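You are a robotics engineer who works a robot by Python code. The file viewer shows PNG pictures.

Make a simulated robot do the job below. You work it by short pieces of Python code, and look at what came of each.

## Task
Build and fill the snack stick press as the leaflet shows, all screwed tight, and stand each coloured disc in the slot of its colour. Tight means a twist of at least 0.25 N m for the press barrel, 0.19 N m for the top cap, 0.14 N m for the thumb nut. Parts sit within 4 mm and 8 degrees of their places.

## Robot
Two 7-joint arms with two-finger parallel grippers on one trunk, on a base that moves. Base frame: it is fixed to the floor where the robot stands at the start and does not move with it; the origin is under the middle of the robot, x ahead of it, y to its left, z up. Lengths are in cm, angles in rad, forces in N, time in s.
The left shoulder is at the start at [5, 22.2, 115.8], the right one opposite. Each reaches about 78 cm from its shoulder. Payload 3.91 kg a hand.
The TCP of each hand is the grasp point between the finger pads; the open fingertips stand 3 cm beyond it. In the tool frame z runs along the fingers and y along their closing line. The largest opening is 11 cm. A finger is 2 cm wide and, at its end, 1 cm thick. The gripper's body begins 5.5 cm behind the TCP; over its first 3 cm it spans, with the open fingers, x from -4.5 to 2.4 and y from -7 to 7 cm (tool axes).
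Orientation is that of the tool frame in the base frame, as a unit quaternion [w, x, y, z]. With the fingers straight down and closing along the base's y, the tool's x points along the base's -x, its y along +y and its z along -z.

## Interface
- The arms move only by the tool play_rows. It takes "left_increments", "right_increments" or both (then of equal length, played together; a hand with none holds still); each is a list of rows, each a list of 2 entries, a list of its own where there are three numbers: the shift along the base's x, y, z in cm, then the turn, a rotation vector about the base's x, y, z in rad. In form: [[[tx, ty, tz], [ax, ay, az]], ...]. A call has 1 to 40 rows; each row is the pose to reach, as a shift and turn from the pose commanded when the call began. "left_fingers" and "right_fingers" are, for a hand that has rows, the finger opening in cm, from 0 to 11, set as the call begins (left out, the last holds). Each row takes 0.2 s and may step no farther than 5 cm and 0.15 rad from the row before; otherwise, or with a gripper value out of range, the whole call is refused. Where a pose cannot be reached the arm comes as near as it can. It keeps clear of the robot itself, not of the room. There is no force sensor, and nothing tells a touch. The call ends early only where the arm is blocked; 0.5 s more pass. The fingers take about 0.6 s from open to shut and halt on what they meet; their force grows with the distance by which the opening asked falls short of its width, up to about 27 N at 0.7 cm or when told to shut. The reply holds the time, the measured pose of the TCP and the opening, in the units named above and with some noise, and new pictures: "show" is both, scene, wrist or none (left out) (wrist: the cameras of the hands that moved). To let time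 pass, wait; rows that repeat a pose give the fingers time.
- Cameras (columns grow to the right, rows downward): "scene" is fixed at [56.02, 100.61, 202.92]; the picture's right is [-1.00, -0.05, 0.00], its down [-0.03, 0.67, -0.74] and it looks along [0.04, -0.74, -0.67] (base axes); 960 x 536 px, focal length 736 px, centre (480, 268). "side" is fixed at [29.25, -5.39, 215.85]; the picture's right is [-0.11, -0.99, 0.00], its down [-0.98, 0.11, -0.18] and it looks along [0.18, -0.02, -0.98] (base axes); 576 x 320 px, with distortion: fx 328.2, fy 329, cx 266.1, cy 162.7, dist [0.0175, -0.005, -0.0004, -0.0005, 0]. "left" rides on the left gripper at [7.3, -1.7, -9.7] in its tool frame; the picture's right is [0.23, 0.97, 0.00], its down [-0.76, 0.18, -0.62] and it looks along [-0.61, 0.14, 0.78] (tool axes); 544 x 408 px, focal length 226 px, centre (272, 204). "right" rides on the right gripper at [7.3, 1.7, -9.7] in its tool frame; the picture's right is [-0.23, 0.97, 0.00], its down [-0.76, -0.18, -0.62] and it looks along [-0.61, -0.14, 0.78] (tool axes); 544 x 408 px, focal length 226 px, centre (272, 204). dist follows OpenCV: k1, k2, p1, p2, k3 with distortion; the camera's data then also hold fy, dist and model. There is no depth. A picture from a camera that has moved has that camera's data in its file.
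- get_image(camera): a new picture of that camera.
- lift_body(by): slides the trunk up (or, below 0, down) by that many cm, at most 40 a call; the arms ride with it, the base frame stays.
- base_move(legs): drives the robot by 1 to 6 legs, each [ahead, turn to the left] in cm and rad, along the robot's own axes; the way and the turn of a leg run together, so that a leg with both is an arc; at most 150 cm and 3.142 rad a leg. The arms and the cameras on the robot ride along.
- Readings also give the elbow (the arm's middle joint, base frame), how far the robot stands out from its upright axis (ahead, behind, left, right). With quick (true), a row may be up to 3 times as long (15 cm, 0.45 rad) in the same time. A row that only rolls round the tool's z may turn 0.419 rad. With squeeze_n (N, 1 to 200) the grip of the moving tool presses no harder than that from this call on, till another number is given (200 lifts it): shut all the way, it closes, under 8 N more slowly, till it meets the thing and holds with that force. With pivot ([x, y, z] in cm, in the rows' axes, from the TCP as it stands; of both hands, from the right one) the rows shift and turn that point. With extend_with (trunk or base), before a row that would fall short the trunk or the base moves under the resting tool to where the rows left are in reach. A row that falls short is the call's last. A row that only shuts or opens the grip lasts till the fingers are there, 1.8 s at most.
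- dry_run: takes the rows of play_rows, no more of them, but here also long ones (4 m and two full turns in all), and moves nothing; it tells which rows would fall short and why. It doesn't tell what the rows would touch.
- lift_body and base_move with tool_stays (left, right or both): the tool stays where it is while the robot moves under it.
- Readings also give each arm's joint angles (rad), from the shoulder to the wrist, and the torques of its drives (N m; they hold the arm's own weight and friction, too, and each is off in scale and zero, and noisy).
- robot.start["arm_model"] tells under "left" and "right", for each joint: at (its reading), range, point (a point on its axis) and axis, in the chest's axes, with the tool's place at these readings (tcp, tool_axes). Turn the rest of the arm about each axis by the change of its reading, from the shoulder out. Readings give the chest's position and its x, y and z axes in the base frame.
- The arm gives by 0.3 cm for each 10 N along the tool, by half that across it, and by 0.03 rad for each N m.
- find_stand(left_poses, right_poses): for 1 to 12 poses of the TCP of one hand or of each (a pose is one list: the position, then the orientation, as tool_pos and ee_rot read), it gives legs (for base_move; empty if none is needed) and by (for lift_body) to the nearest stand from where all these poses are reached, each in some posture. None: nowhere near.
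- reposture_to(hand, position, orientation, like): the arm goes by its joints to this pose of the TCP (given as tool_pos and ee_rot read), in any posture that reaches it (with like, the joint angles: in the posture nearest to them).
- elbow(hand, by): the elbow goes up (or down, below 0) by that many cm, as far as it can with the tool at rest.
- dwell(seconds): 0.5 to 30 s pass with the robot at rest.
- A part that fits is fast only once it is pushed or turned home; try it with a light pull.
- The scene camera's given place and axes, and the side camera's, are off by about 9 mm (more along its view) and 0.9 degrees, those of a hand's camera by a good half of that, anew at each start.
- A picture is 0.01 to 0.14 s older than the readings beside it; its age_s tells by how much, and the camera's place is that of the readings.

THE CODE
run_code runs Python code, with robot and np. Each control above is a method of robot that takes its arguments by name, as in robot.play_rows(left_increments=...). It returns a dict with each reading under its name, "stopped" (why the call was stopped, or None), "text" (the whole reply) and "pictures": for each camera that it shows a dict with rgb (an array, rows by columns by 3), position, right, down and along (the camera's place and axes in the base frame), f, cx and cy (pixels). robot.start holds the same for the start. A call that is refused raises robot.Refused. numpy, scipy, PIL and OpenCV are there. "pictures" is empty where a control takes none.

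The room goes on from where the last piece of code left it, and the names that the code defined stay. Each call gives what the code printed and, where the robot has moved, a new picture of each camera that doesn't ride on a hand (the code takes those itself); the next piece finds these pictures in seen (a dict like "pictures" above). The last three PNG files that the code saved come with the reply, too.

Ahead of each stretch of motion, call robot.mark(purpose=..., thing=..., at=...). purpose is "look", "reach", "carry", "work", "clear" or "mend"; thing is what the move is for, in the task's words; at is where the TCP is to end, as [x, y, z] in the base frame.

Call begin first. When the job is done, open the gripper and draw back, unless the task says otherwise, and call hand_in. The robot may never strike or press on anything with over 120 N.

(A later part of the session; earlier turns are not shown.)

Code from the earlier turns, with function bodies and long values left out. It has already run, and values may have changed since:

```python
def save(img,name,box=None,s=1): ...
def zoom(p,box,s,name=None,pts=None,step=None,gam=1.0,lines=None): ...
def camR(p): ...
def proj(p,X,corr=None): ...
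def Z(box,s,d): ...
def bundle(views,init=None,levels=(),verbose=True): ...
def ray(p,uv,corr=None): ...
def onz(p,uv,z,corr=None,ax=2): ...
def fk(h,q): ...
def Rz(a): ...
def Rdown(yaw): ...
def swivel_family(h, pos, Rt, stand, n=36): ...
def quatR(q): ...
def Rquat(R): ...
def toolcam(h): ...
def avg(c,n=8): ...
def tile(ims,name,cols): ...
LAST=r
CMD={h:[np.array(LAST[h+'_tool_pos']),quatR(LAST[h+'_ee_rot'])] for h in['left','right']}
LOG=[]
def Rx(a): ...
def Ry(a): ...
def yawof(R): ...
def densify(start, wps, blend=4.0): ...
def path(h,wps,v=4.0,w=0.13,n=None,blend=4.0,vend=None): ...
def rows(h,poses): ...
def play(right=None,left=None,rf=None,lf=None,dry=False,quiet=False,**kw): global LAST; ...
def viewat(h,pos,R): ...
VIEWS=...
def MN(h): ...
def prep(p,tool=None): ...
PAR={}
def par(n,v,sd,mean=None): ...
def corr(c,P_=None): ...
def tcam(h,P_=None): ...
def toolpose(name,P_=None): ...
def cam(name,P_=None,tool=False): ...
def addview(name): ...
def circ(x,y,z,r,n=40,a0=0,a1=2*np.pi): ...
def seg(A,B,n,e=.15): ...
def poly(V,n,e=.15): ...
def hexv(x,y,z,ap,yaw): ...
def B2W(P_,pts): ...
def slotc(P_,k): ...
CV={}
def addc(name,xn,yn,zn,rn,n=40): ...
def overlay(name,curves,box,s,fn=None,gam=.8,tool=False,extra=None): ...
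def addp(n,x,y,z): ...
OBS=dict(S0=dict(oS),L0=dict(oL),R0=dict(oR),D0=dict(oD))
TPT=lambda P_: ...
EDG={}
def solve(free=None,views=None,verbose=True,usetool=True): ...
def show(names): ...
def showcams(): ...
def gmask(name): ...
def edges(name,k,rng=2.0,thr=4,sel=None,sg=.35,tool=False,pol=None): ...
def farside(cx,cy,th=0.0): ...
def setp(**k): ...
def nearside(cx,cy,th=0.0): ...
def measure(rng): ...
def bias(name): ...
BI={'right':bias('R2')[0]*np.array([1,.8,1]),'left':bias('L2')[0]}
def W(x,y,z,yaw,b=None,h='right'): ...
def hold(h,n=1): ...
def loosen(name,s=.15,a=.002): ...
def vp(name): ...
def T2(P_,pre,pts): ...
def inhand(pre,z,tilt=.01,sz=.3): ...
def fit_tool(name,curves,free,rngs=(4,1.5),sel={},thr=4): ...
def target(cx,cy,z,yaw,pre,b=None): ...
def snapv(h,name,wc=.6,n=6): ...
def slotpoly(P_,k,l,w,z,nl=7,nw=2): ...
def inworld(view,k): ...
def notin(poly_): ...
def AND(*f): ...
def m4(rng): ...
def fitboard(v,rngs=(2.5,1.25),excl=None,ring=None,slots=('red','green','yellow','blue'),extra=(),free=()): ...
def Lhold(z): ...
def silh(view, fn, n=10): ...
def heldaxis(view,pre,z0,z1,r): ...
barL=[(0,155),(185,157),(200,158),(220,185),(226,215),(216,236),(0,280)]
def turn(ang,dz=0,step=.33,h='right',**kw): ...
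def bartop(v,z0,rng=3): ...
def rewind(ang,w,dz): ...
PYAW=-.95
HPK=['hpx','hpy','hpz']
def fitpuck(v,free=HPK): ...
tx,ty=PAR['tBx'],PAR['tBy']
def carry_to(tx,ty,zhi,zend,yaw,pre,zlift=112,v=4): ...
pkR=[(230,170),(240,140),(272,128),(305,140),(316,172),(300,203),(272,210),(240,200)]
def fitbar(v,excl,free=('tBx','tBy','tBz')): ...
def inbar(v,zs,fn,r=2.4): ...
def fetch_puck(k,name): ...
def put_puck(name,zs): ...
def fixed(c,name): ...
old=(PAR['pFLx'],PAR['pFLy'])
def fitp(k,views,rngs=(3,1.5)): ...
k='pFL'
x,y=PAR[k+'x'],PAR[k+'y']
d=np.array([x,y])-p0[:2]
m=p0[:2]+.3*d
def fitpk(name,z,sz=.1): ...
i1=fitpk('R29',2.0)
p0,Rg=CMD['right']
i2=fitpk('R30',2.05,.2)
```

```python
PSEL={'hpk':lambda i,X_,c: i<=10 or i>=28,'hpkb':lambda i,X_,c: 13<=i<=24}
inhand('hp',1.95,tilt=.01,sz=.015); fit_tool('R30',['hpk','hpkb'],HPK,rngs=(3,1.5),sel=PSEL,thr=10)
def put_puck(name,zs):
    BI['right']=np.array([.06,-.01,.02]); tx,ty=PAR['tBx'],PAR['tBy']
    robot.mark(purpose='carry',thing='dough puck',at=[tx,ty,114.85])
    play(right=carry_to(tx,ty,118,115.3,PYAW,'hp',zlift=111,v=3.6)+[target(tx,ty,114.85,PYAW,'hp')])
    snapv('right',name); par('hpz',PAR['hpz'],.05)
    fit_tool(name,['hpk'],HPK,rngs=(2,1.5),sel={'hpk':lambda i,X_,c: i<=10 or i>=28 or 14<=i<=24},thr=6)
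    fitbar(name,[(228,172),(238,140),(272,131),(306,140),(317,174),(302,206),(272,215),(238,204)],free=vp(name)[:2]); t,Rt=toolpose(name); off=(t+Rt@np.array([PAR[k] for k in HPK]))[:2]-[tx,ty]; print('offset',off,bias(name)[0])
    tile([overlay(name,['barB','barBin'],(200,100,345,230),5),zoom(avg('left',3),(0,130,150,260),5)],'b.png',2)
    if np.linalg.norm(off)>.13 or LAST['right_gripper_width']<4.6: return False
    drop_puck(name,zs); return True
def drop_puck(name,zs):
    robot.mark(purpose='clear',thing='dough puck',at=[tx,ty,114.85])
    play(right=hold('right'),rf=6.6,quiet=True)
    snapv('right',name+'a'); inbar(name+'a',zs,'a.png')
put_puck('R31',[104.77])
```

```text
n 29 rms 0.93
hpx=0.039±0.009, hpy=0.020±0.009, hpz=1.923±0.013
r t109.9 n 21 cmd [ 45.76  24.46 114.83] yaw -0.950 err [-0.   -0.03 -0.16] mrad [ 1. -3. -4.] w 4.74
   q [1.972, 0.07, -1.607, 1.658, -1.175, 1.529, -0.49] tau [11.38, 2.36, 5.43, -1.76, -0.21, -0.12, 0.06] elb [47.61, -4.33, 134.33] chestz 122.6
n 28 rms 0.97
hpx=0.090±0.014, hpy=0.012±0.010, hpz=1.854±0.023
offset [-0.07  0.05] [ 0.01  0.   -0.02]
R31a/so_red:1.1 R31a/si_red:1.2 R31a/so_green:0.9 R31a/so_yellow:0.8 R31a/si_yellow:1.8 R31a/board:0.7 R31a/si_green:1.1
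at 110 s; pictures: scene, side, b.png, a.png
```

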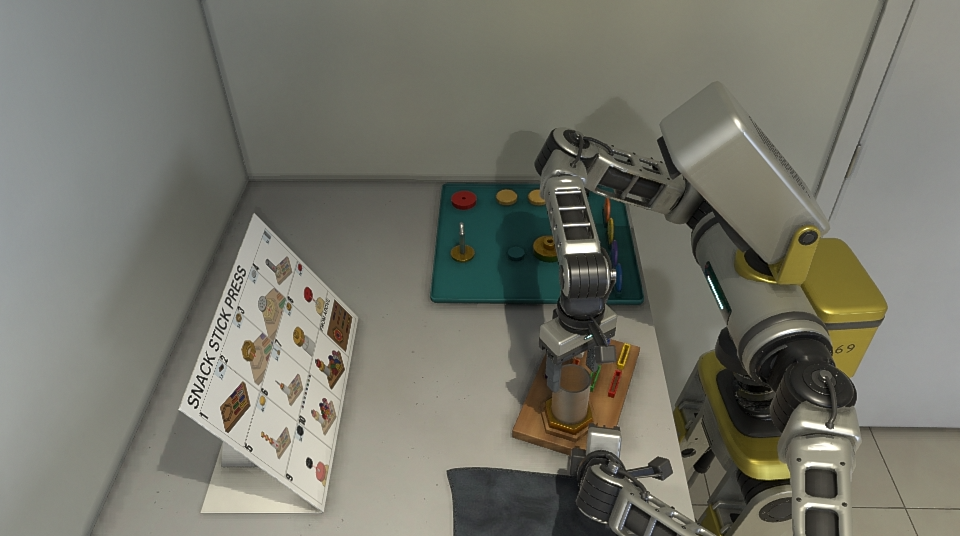

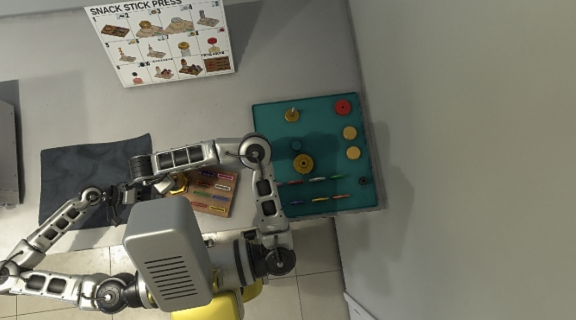

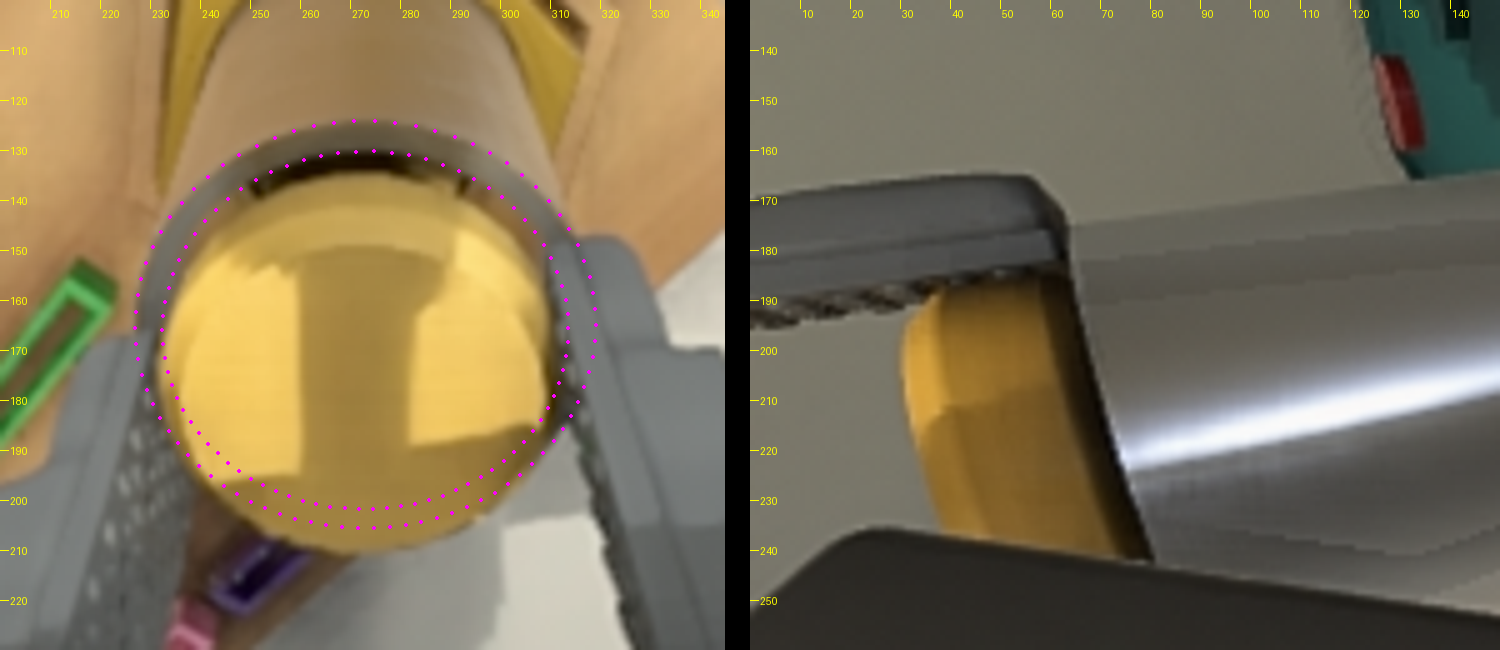

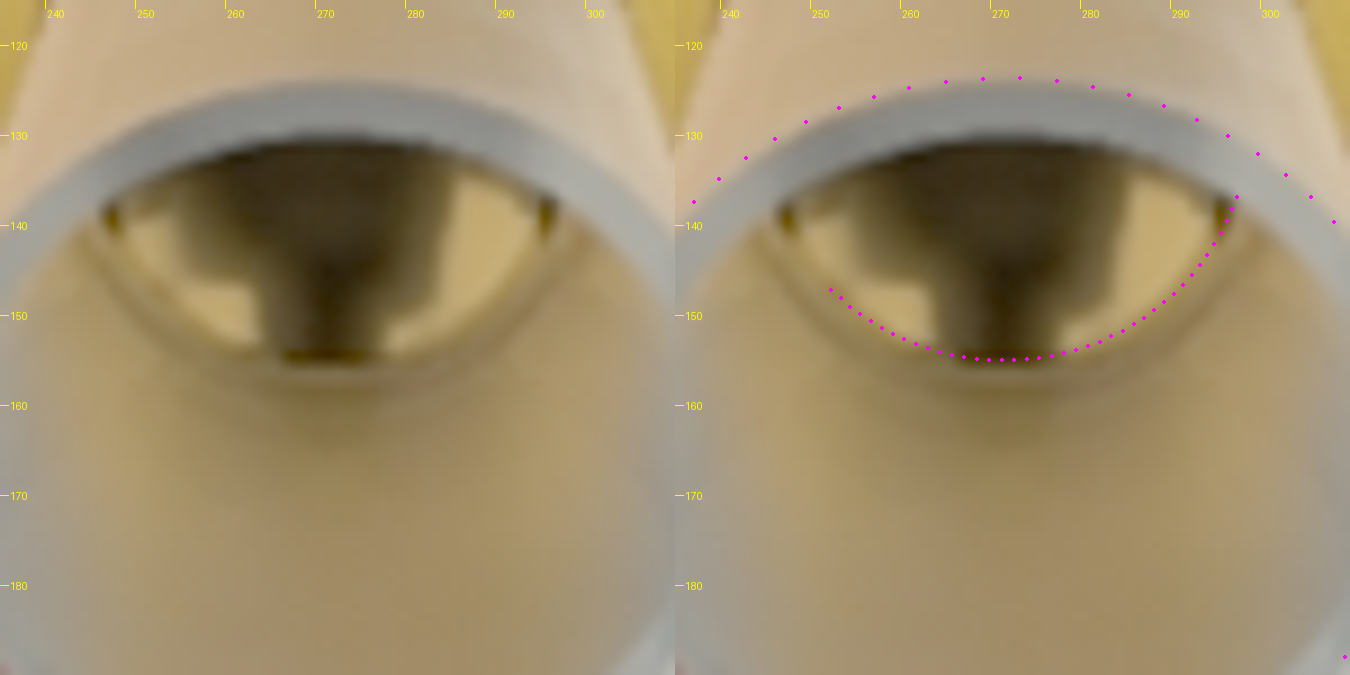

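```python
st=(12.56,13.82,.1235,122.5)
for pos in([50.2,-39.2,102.75],[50.2,-39.2,111],[57.7,-39,102.75],[39.7,-41,103.2],[67.6,-37.8,102.9]):
    print(pos,[(x[0],round(x[2][1],1),round(float(x[3]),2)) for x in swivel_family('right',pos,Rdown(PYAW),st)[1:5] if x[5]<.1])
def fetch_puck(k,name):
    x,y=PAR[k+'x'],PAR[k+'y']; BI['right']=np.array([0.03,-.03,-.03])
    robot.mark(purpose='reach',thing='dough puck',at=[x,y,102.75])
    p0=CMD['right'][0]; d=np.array([x,y])-p0[:2]; m=p0[:2]+.3*d
    play(right=path('right',[(p0+[0,0,2.5],Rdown(PYAW),2),W(m[0],m[1],118,PYAW,10),W(x,y,111.5,PYAW,4),W(x,y,105,PYAW,0),W(x,y,102.78,PYAW)],v=3.8),rf=6.4)
    play(right=hold('right'),rf=4.35)
    fitpk(name,1.97,.03).save('a.png')
fetch_puck('pNR','R32')
```

```text
[50.2, -39.2, 102.75] [(-15, np.float64(-36.9), 0.21), (0, np.float64(-37.4), 0.45), (15, np.float64(-37.0), 0.64), (30, np.float64(-35.7), 0.64)]
[50.2, -39.2, 111] [(-15, np.float64(-37.3), 0.13), (0, np.float64(-37.2), 0.32), (15, np.float64(-36.1), 0.5), (30, np.float64(-34.2), 0.5)]
[57.7, -39, 102.75] [(-15, np.float64(-35.7), 0.29), (0, np.float64(-36.1), 0.45), (15, np.float64(-35.8), -0.08), (30, np.float64(-34.6), -0.46)]
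[39.7, -41, 103.2] [(-15, np.float64(-35.6), 0.23), (0, np.float64(-36.1), 0.44), (15, np.float64(-35.7), 0.48), (30, np.float64(-34.6), 0.42)]
[67.6, -37.8, 102.9] [(-15, np.float64(-30.0), 0.35), (0, np.float64(-30.2), 0.45), (15, np.float64(-30.0), 0.54), (30, np.float64(-29.3), 0.24)]
r t115.3 n 22 cmd [ 50.27 -39.16 102.81] yaw -0.950 err [ 0.11  0.02 -0.14] mrad [ 1.  2. -6.] w 6.38
   q [1.726, 1.719, -1.714, 1.606, -1.593, 1.587, -2.176] tau [3.8, -2.42, 5.99, -0.12, -0.04, -0.04, 0.0] elb [21.63, -37.26, 121.26] chestz 122.03
r t115.9 n 1 cmd [ 50.27 -39.16 102.81] yaw -0.950 err [ 0.14  0.   -0.13] mrad [ 1.  2. -6.] w 4.72
   q [1.726, 1.717, -1.712, 1.604, -1.592, 1.587, -2.176] tau [4.03, -1.39, 5.95, 0.09, -0.04, -0.12, -0.06] elb [21.63, -37.26, 121.26] chestz 122.03
n 29 rms 0.39
hpx=-0.066±0.011, hpy=0.018±0.009, hpz=1.949±0.018
at 116 s; pictures: scene, side, a.png
```

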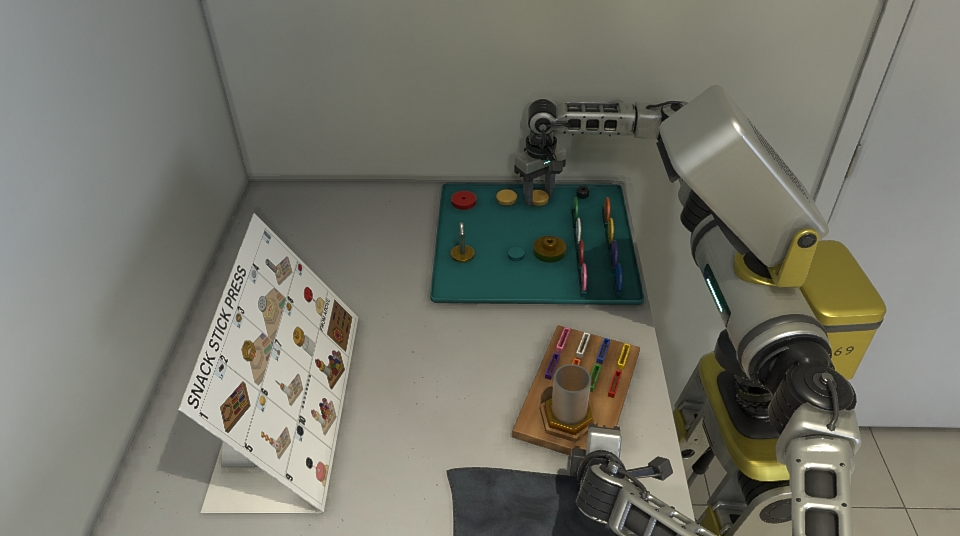

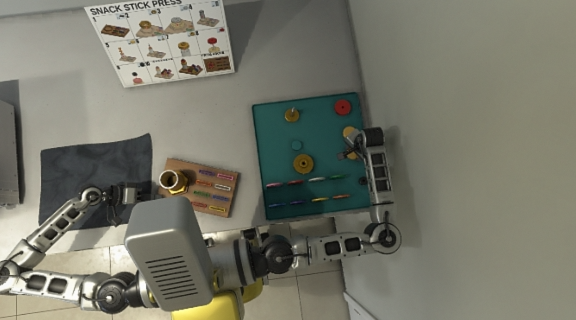

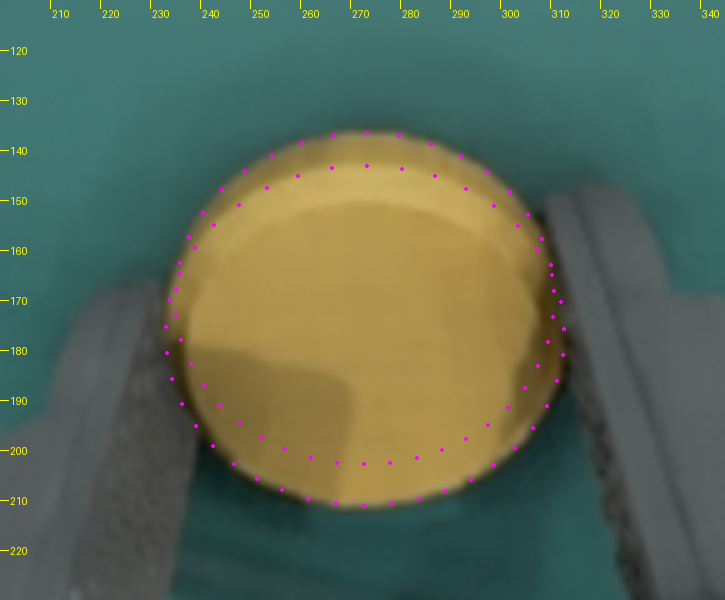

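```python
print(put_puck('R33',[106.27])); print(LAST['left_tool_pos'])
```

```text
r t121.2 n 24 cmd [ 45.7   24.54 114.83] yaw -0.950 err [ 0.21 -0.06 -0.04] mrad [ 1.  2. -6.] w 4.72
   q [1.932, 0.068, -1.548, 1.642, -1.204, 1.588, -0.482] tau [11.94, 2.18, 5.86, -1.48, -0.11, -0.07, 0.02] elb [48.01, -4.08, 132.5] chestz 121.95
n 28 rms 0.78
hpx=-0.046±0.014, hpy=0.004±0.010, hpz=1.963±0.023
offset [ 0.03 -0.02] [ 0.12 -0.04  0.  ]
R33a/so_red:1.6 R33a/si_red:1.3 R33a/so_yellow:0.8 R33a/si_yellow:1.8 R33a/board:0.6
True
[41.39, 32.5, 103.94]
at 122 s; pictures: scene, side, b.png, a.png
```

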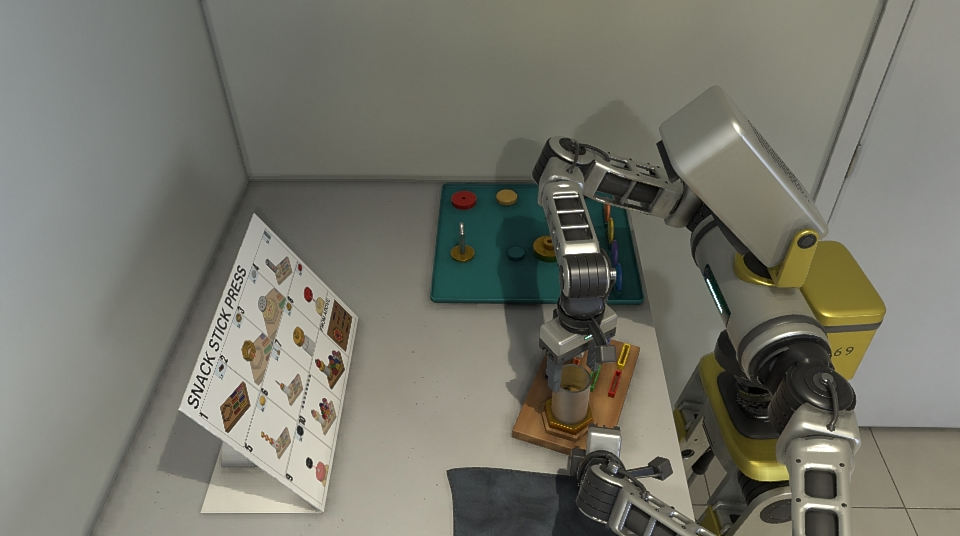

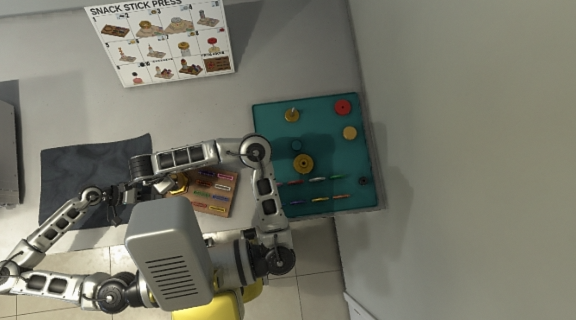

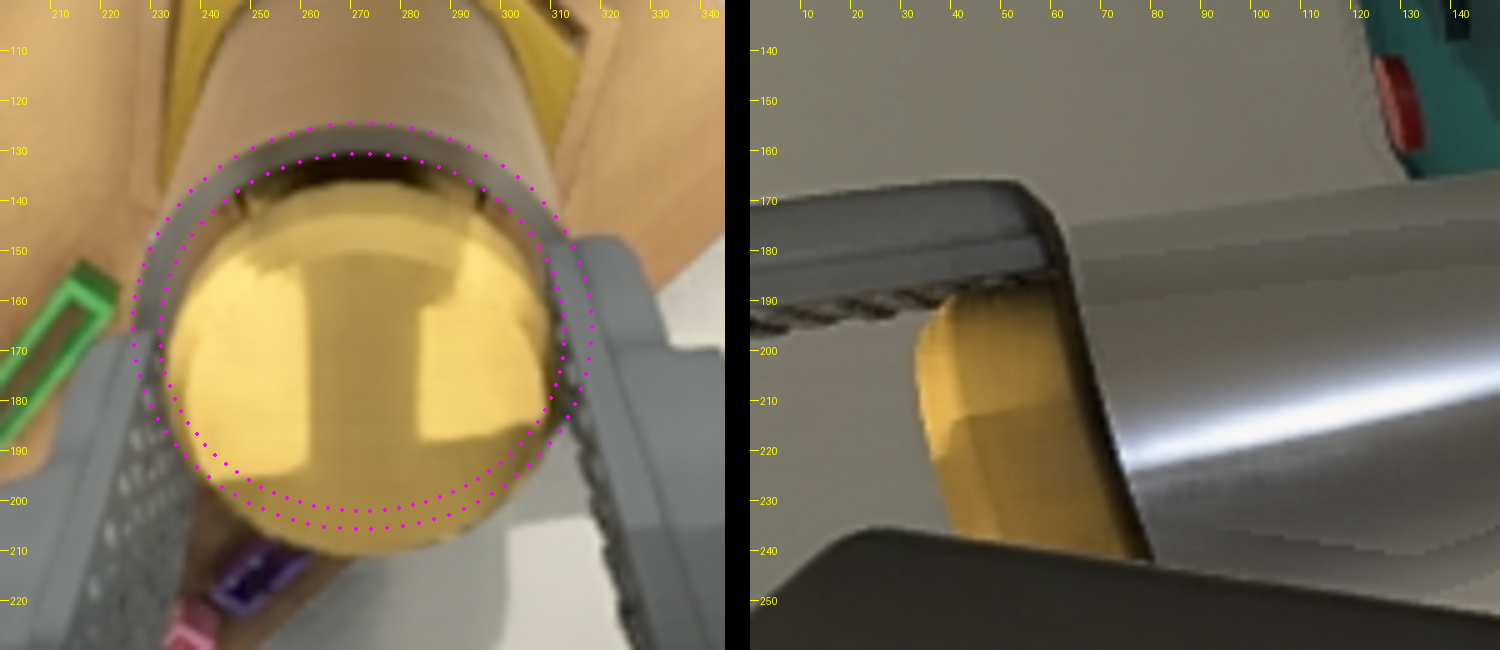

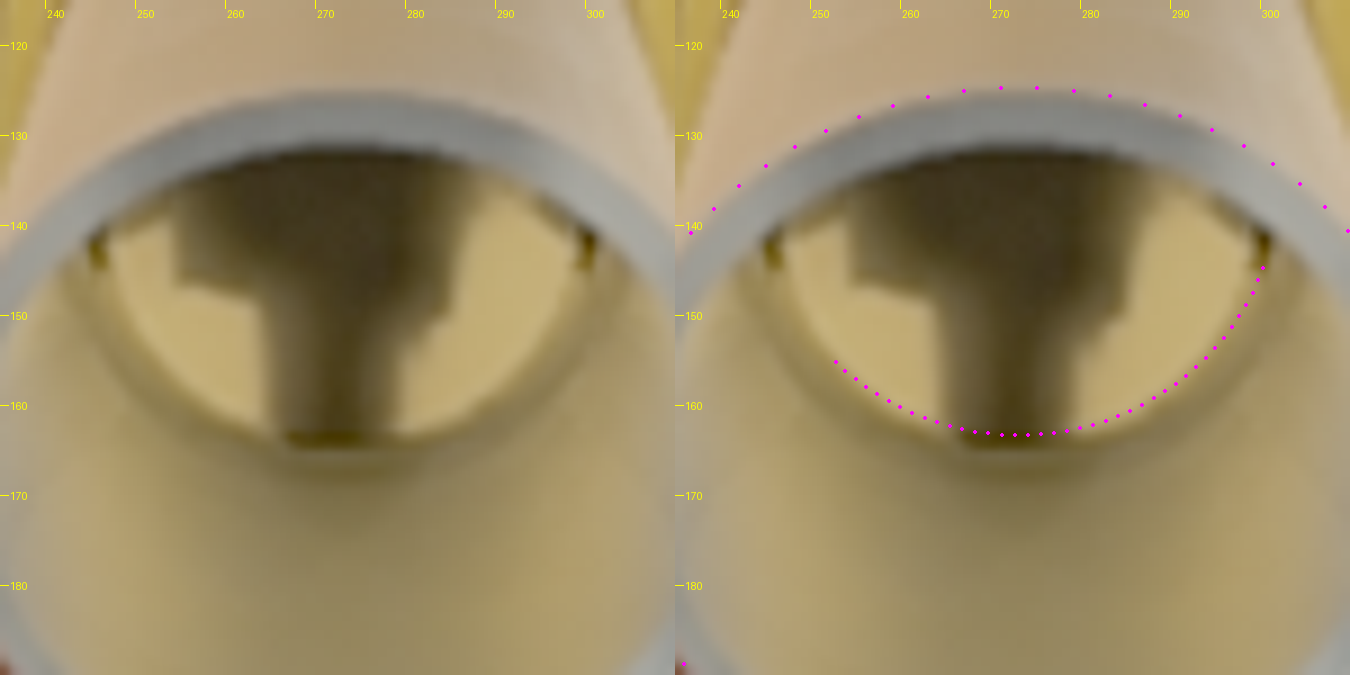

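```python
fetch_puck('pFR','R34')
if 4.6<LAST['right_gripper_width']<4.85 and abs(PAR['hpx'])<.3:
    print(put_puck('R35',[107.85]))
```

```text
r t126.5 n 22 cmd [ 57.73 -38.96 102.81] yaw -0.950 err [ 0.04 -0.01 -0.14] mrad [ 3.  1. -1.] w 6.38
   q [1.553, 1.457, -1.562, 1.306, -1.569, 1.564, -2.218] tau [7.45, 0.2, 5.73, 0.04, -0.04, -0.03, 0.06] elb [29.1, -36.26, 121.96] chestz 121.99
r t127.3 n 1 cmd [ 57.73 -38.96 102.81] yaw -0.950 err [ 0.06  0.07 -0.02] mrad [ 3.  1. -1.] w 4.74
   q [1.555, 1.461, -1.56, 1.307, -1.569, 1.567, -2.218] tau [7.22, 0.69, 5.98, 0.23, -0.08, -0.1, -0.01] elb [28.97, -35.92, 121.96] chestz 121.99
n 29 rms 0.54
hpx=-0.041±0.011, hpy=0.023±0.009, hpz=1.970±0.018
r t132.6 n 24 cmd [ 45.71  24.52 114.83] yaw -0.950 err [ 0.15 -0.03  0.04] mrad [ 2. -1. -6.] w 4.74
   q [1.89, 0.066, -1.51, 1.646, -1.246, 1.623, -0.466] tau [12.05, 1.85, 5.99, -1.47, -0.05, -0.04, 0.03] elb [48.28, -4.32, 131.69] chestz 122.08
n 28 rms 0.87
hpx=-0.011±0.014, hpy=0.011±0.010, hpz=1.972±0.023
offset [0.04 0.05] [0.13 0.01 0.01]
R35a/so_red:1.1 R35a/si_red:1.5 R35a/so_yellow:0.9 R35a/si_yellow:1.8 R35a/board:0.3
True
at 133 s; pictures: scene, side, b.png, a.png
```

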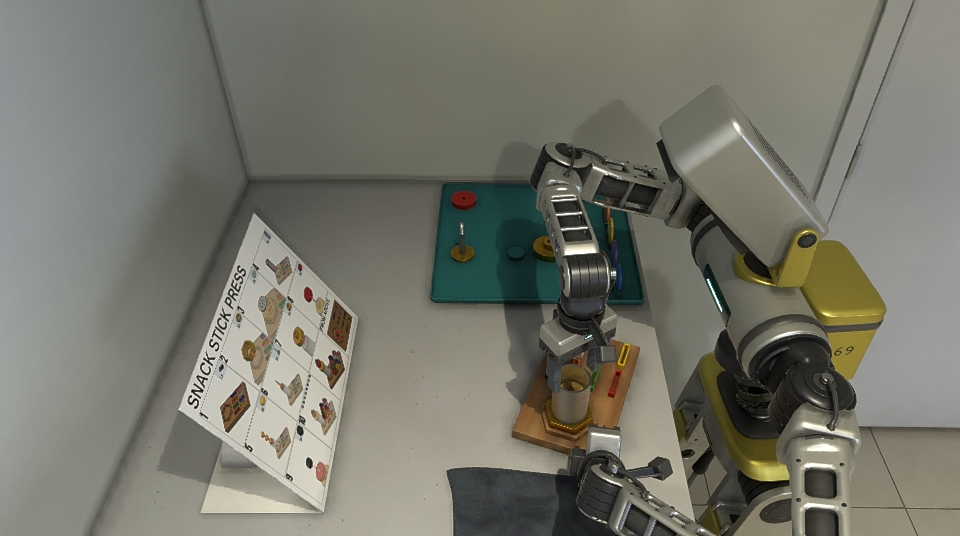

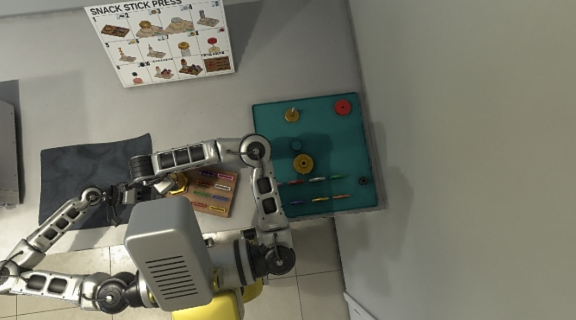

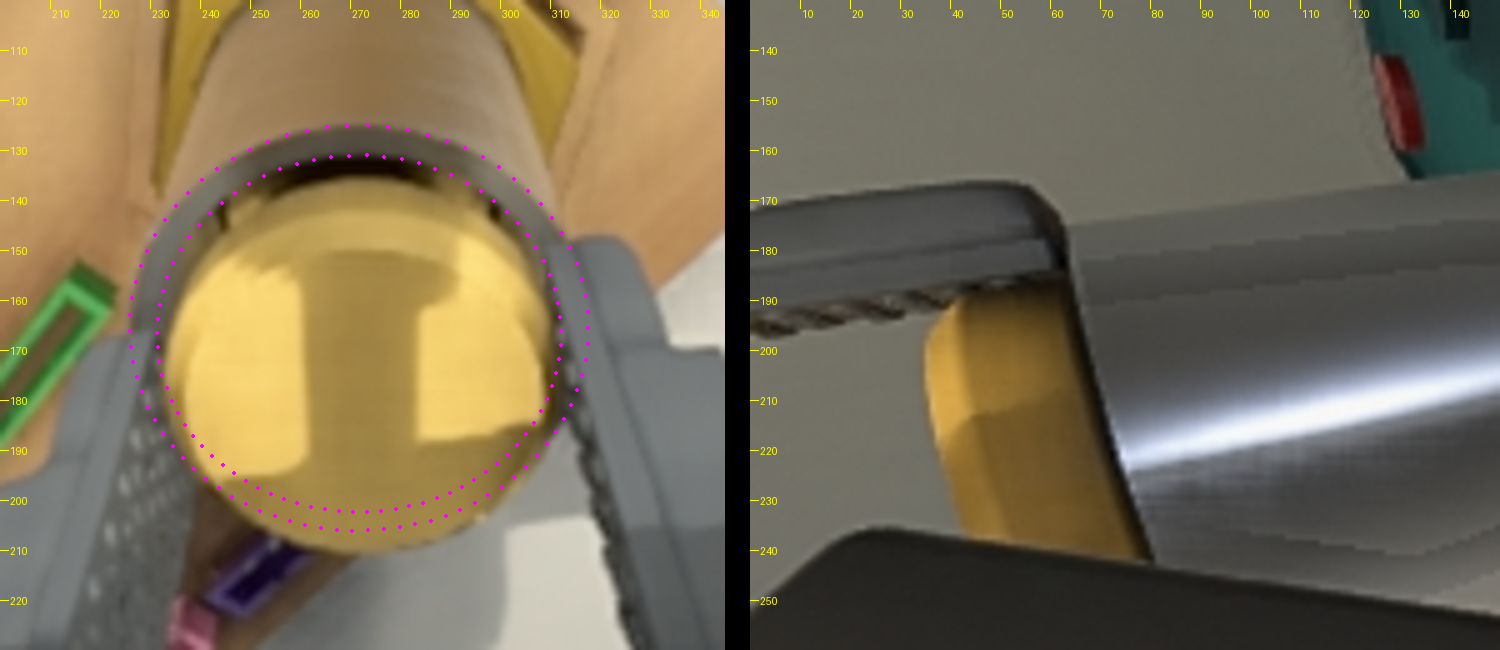

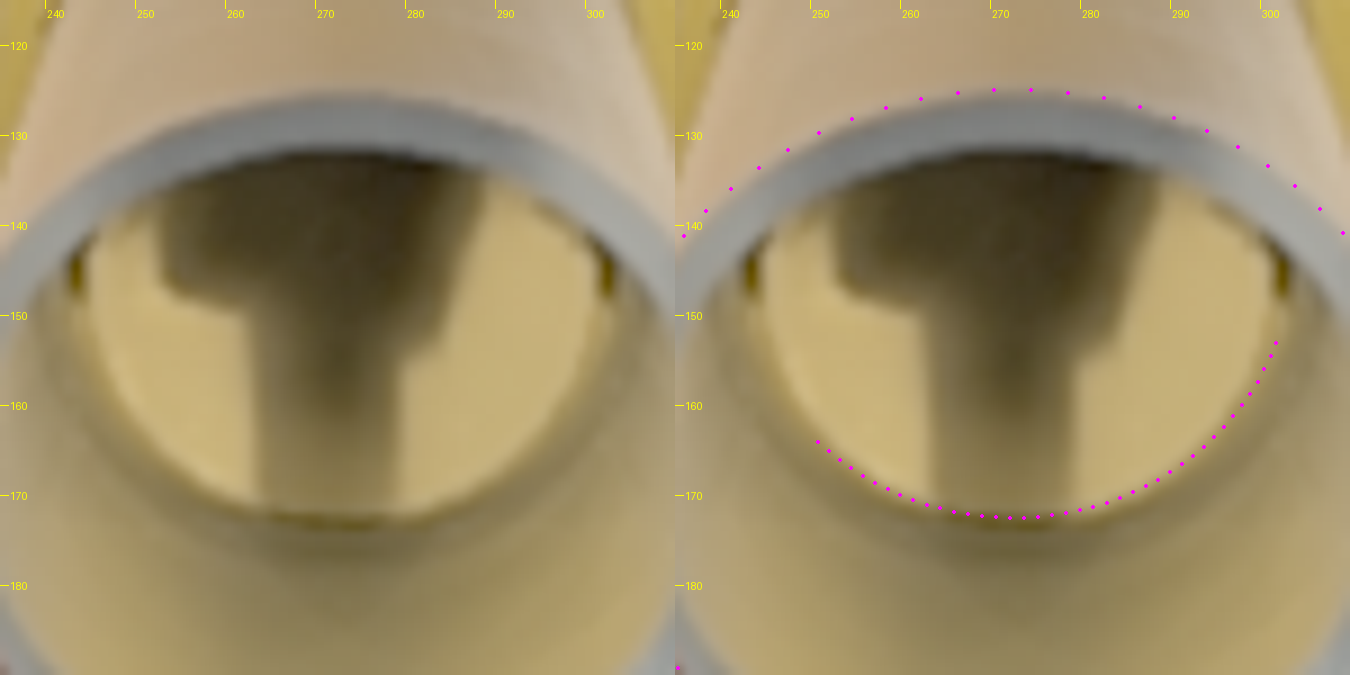

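```python
x,y=PAR['pisx'],PAR['pisy']; BI['right']=np.array([-.02,-.06,-.08]); YP=-.3
robot.mark(purpose='reach',thing='plunger',at=[x,y,105.9])
p0=CMD['right'][0]; d=np.array([x,y])-p0[:2]; m=p0[:2]+.3*d
play(right=path('right',[(p0+[0,0,2.5],Rdown(PYAW),2),W(m[0],m[1],118,-.75,10),W(x,y,115.5,YP,3),W(x,y,110,YP,0),W(x,y,107,YP)],v=3.8),rf=4)
R36=snapv('right','R36'); loosen('R36',.1,.002)
par('rodr',.55,.1); par('studr',.4,.1); par('shz',105.6,.5); par('rtz',108.2,.3)
CV['sh']=lambda P_: circ(P_['pisx'],P_['pisy'],P_['shz'],P_['rodr'],16)
CV['rt']=lambda P_: circ(P_['pisx'],P_['pisy'],P_['rtz'],P_['studr'],16)
CV['pisb']=lambda P_: circ(P_['pisx'],P_['pisy'],P_['zt'],P_['pisr'])
for rg in(3,1.5):
    edges('R36','pis',rng=rg,thr=10,sel=notin([(260,150),(285,150),(290,260),(255,260)])); solve(free=vp('R36'),views=['R36'])
print(bias('R36'))
overlay('R36',['pis','pisb','sh','rt'],(200,90,345,260),7,'a.png')
```

```text
r t137.2 n 18 cmd [ 66.7  -18.72 107.08] yaw -0.300 err [ 0.13 -0.07  0.01] mrad [-4.  1. -1.] w 4.04
   q [1.632, 1.021, -1.531, 1.358, -1.56, 1.67, -2.379] tau [11.87, -0.1, 5.64, -0.3, -0.16, -0.11, -0.03] elb [40.58, -29.61, 123.25] chestz 122.04
R36/pis:0.5
R36/pis:0.5
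(array([0.03, 0.04, 0.15]), array([-0.,  0., -0.]))
at 137 s; pictures: scene, side, a.png
```

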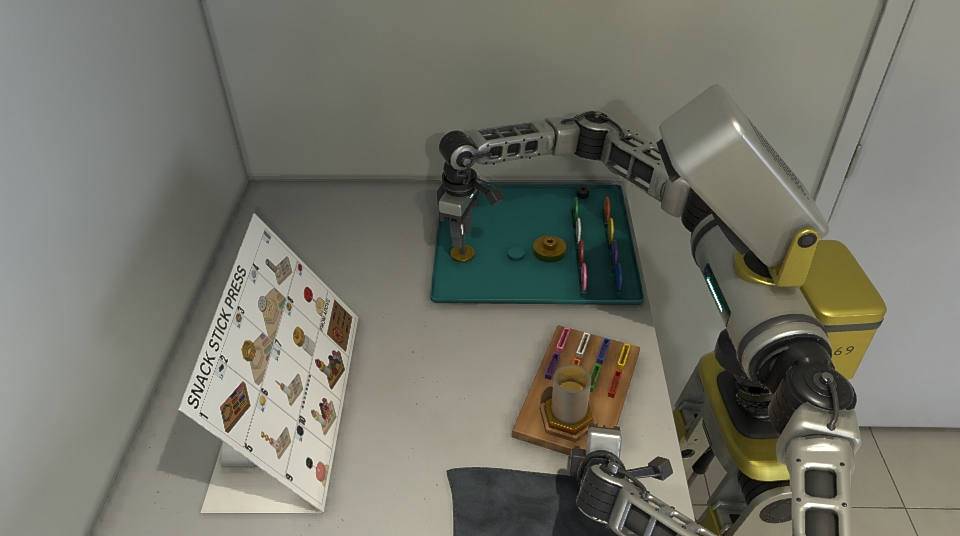

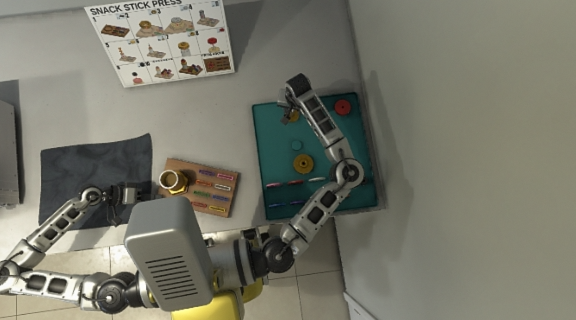

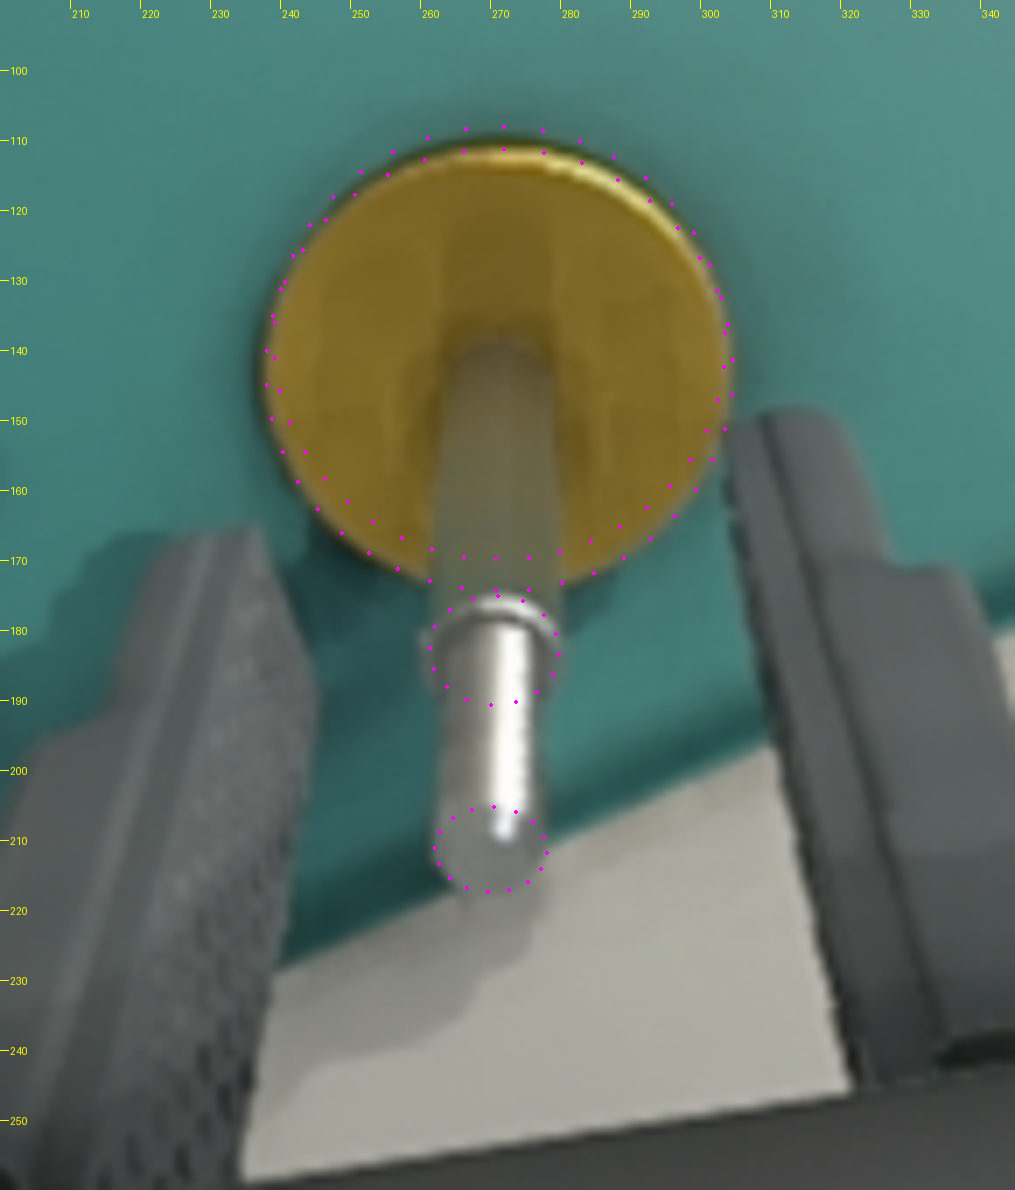

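```python
BI['right']=np.array([.03,.04,.03])
play(right=path('right',[W(x,y,105.95,YP)],n=2),quiet=True)
play(right=hold('right'),rf=0)
R37=snapv('right','R37')
inhand('hq',5.69,tilt=.01,sz=.08); par('hqr',2.56,.05); par('hsh',5.38,.1); par('hrt',7.95,.1); setp(rodr=.6)
CV['hpis']=lambda P_: T2(P_,'hq',circ(0,0,0,P_['hqr']))
CV['hpisb']=lambda P_: T2(P_,'hq',circ(0,0,-P_['hqt'],P_['hqr'])); par('hqt',.65,.1)
CV['hsh']=lambda P_: T2(P_,'hq',circ(0,0,P_['hsh'],P_['rodr'],16))
CV['hrt']=lambda P_: T2(P_,'hq',circ(0,0,P_['hrt'],P_['studr'],16))
HQ=['hqx','hqy','hqz','hqa','hqb']
QS={'hsh':lambda i,X_,c: 5<=i<=9,'hrt':lambda i,X_,c: i<=3 or i>=11}
fit_tool('R37',['hpis','hrt'],HQ+['hqr','hrt'],rngs=(2.5,1.25),sel=QS,thr=8)
overlay('R37',['hpis','hpisb','hsh','hrt'],(215,100,330,260),7,'a.png',tool=True)
```

```text
r t138.5 n 1 cmd [ 66.65 -18.82 105.92] yaw -0.300 err [ 0.1   0.04 -0.09] mrad [-2.  0. -1.] w 1.11
   q [1.609, 1.026, -1.534, 1.363, -1.567, 1.644, -2.379] tau [12.44, -0.7, 6.02, -0.25, -0.16, -0.09, -0.03] elb [40.54, -29.57, 122.71] chestz 122.04
n 35 rms 0.31
hqx=-0.040±0.035, hqy=0.013±0.011, hqz=5.696±0.072, hqa=-0.003±0.005, hqb=-0.002±0.008, hqr=2.564±0.014, hrt=7.928±0.061
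at 139 s; pictures: scene, side, a.png
```

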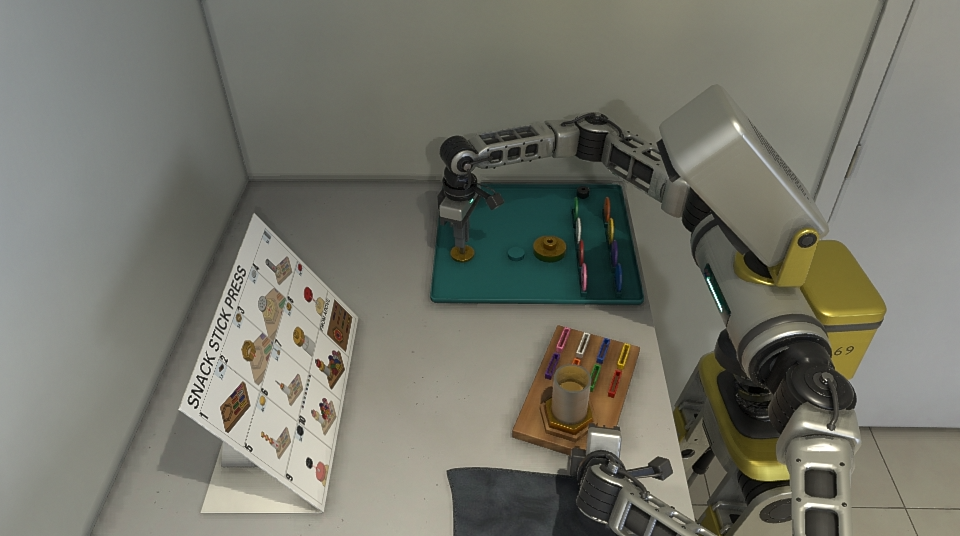

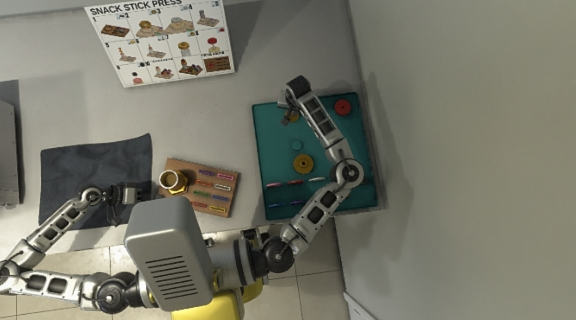

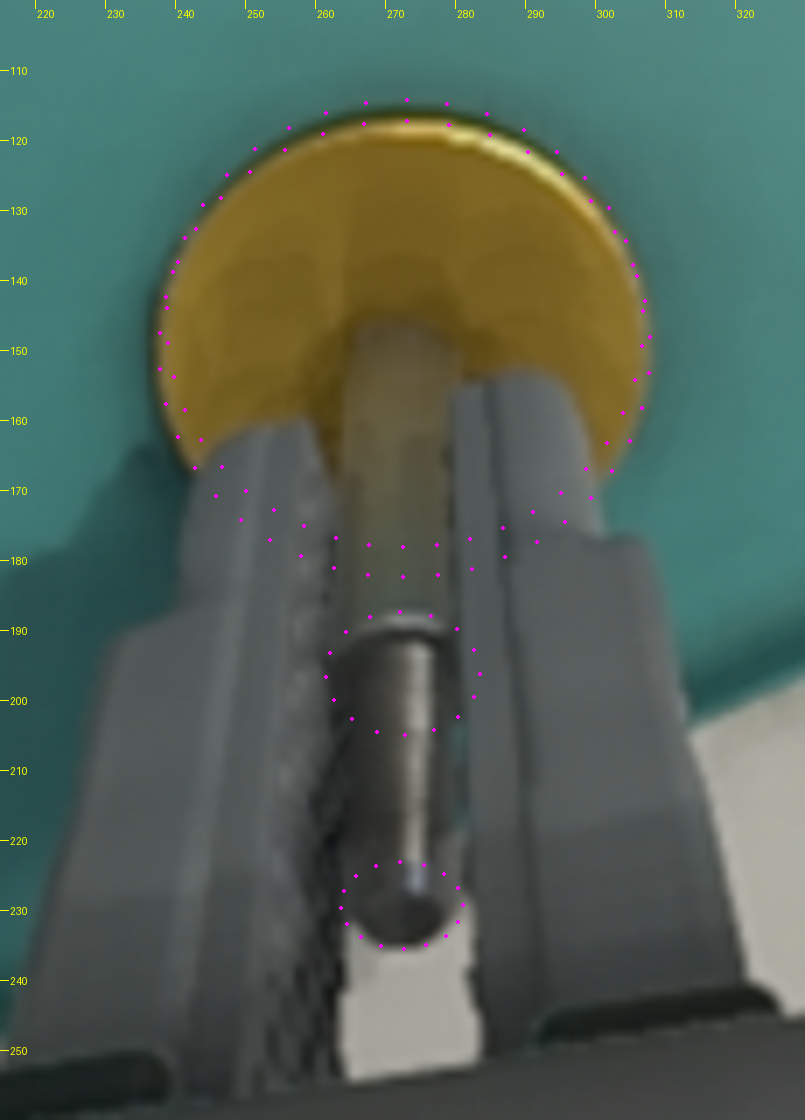

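```python
BI['right']=np.array([.08,-.02,0.]); tx,ty=PAR['tBx'],PAR['tBy']
robot.mark(purpose='carry',thing='plunger',at=[tx,ty,114.9])
play(right=carry_to(tx,ty,121,118.55,.6,'hq',zlift=115,v=3.4))
R38=snapv('right','R38'); L38=snapv('left','L38',0); loosen('L38',.1,.003); loosen('R38',.08,.002)
par('hqz',PAR['hqz'],.08)
fit_tool('R38',['hpis','hrt'],HQ,rngs=(2.5,1.25),sel=QS,thr=8)
for k in['hpis','hpisb']: CV[k+'38']=inworld('R38',k)
CV['hpissil38']=silh('L38',heldaxis('R38','hq',-.1,-.55,'hqr'),4); CV['hrodsil38']=silh('L38',heldaxis('R38','hq',.3,1.8,'rodr'),5)
CV['barsil38']=silh('L38',lambda P_:(np.array([P_['tBx'],P_['tBy'],107]),np.array([P_['tBx'],P_['tBy'],P_['tBz']-.2]),P_['barrelr']))
fitboard('L38',excl=barL,slots=('red','green','yellow','blue'))
overlay('R38',['barB','barBin','hpis38'],(215,90,330,200),9,'a.png'); overlay('L38',['barB','hpis38','hpisb38','barsil38','hrodsil38'],(0,150,130,255),10,'b.png')
```

```text
r t143.0 n 20 cmd [ 45.71  24.48 118.55] yaw 0.600 err [ 0.    0.02 -0.1 ] mrad [ 5. -3. -3.] w 1.11
   q [1.974, 0.063, -1.48, 1.593, -1.166, 1.665, -2.046] tau [11.46, 2.67, 5.56, -2.52, -0.16, 0.03, -0.05] elb [47.51, -4.31, 133.87] chestz 122.16
n 23 rms 1.15
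hqx=-0.061±0.019, hqy=-0.032±0.010, hqz=5.705±0.055, hqa=-0.000±0.009, hqb=-0.002±0.010
L38/board:1.2 L38/so_red:1.0 L38/so_green:0.8 L38/so_yellow:1.5 L38/so_blue:1.2
at 143 s; pictures: scene, side, a.png, b.png
```

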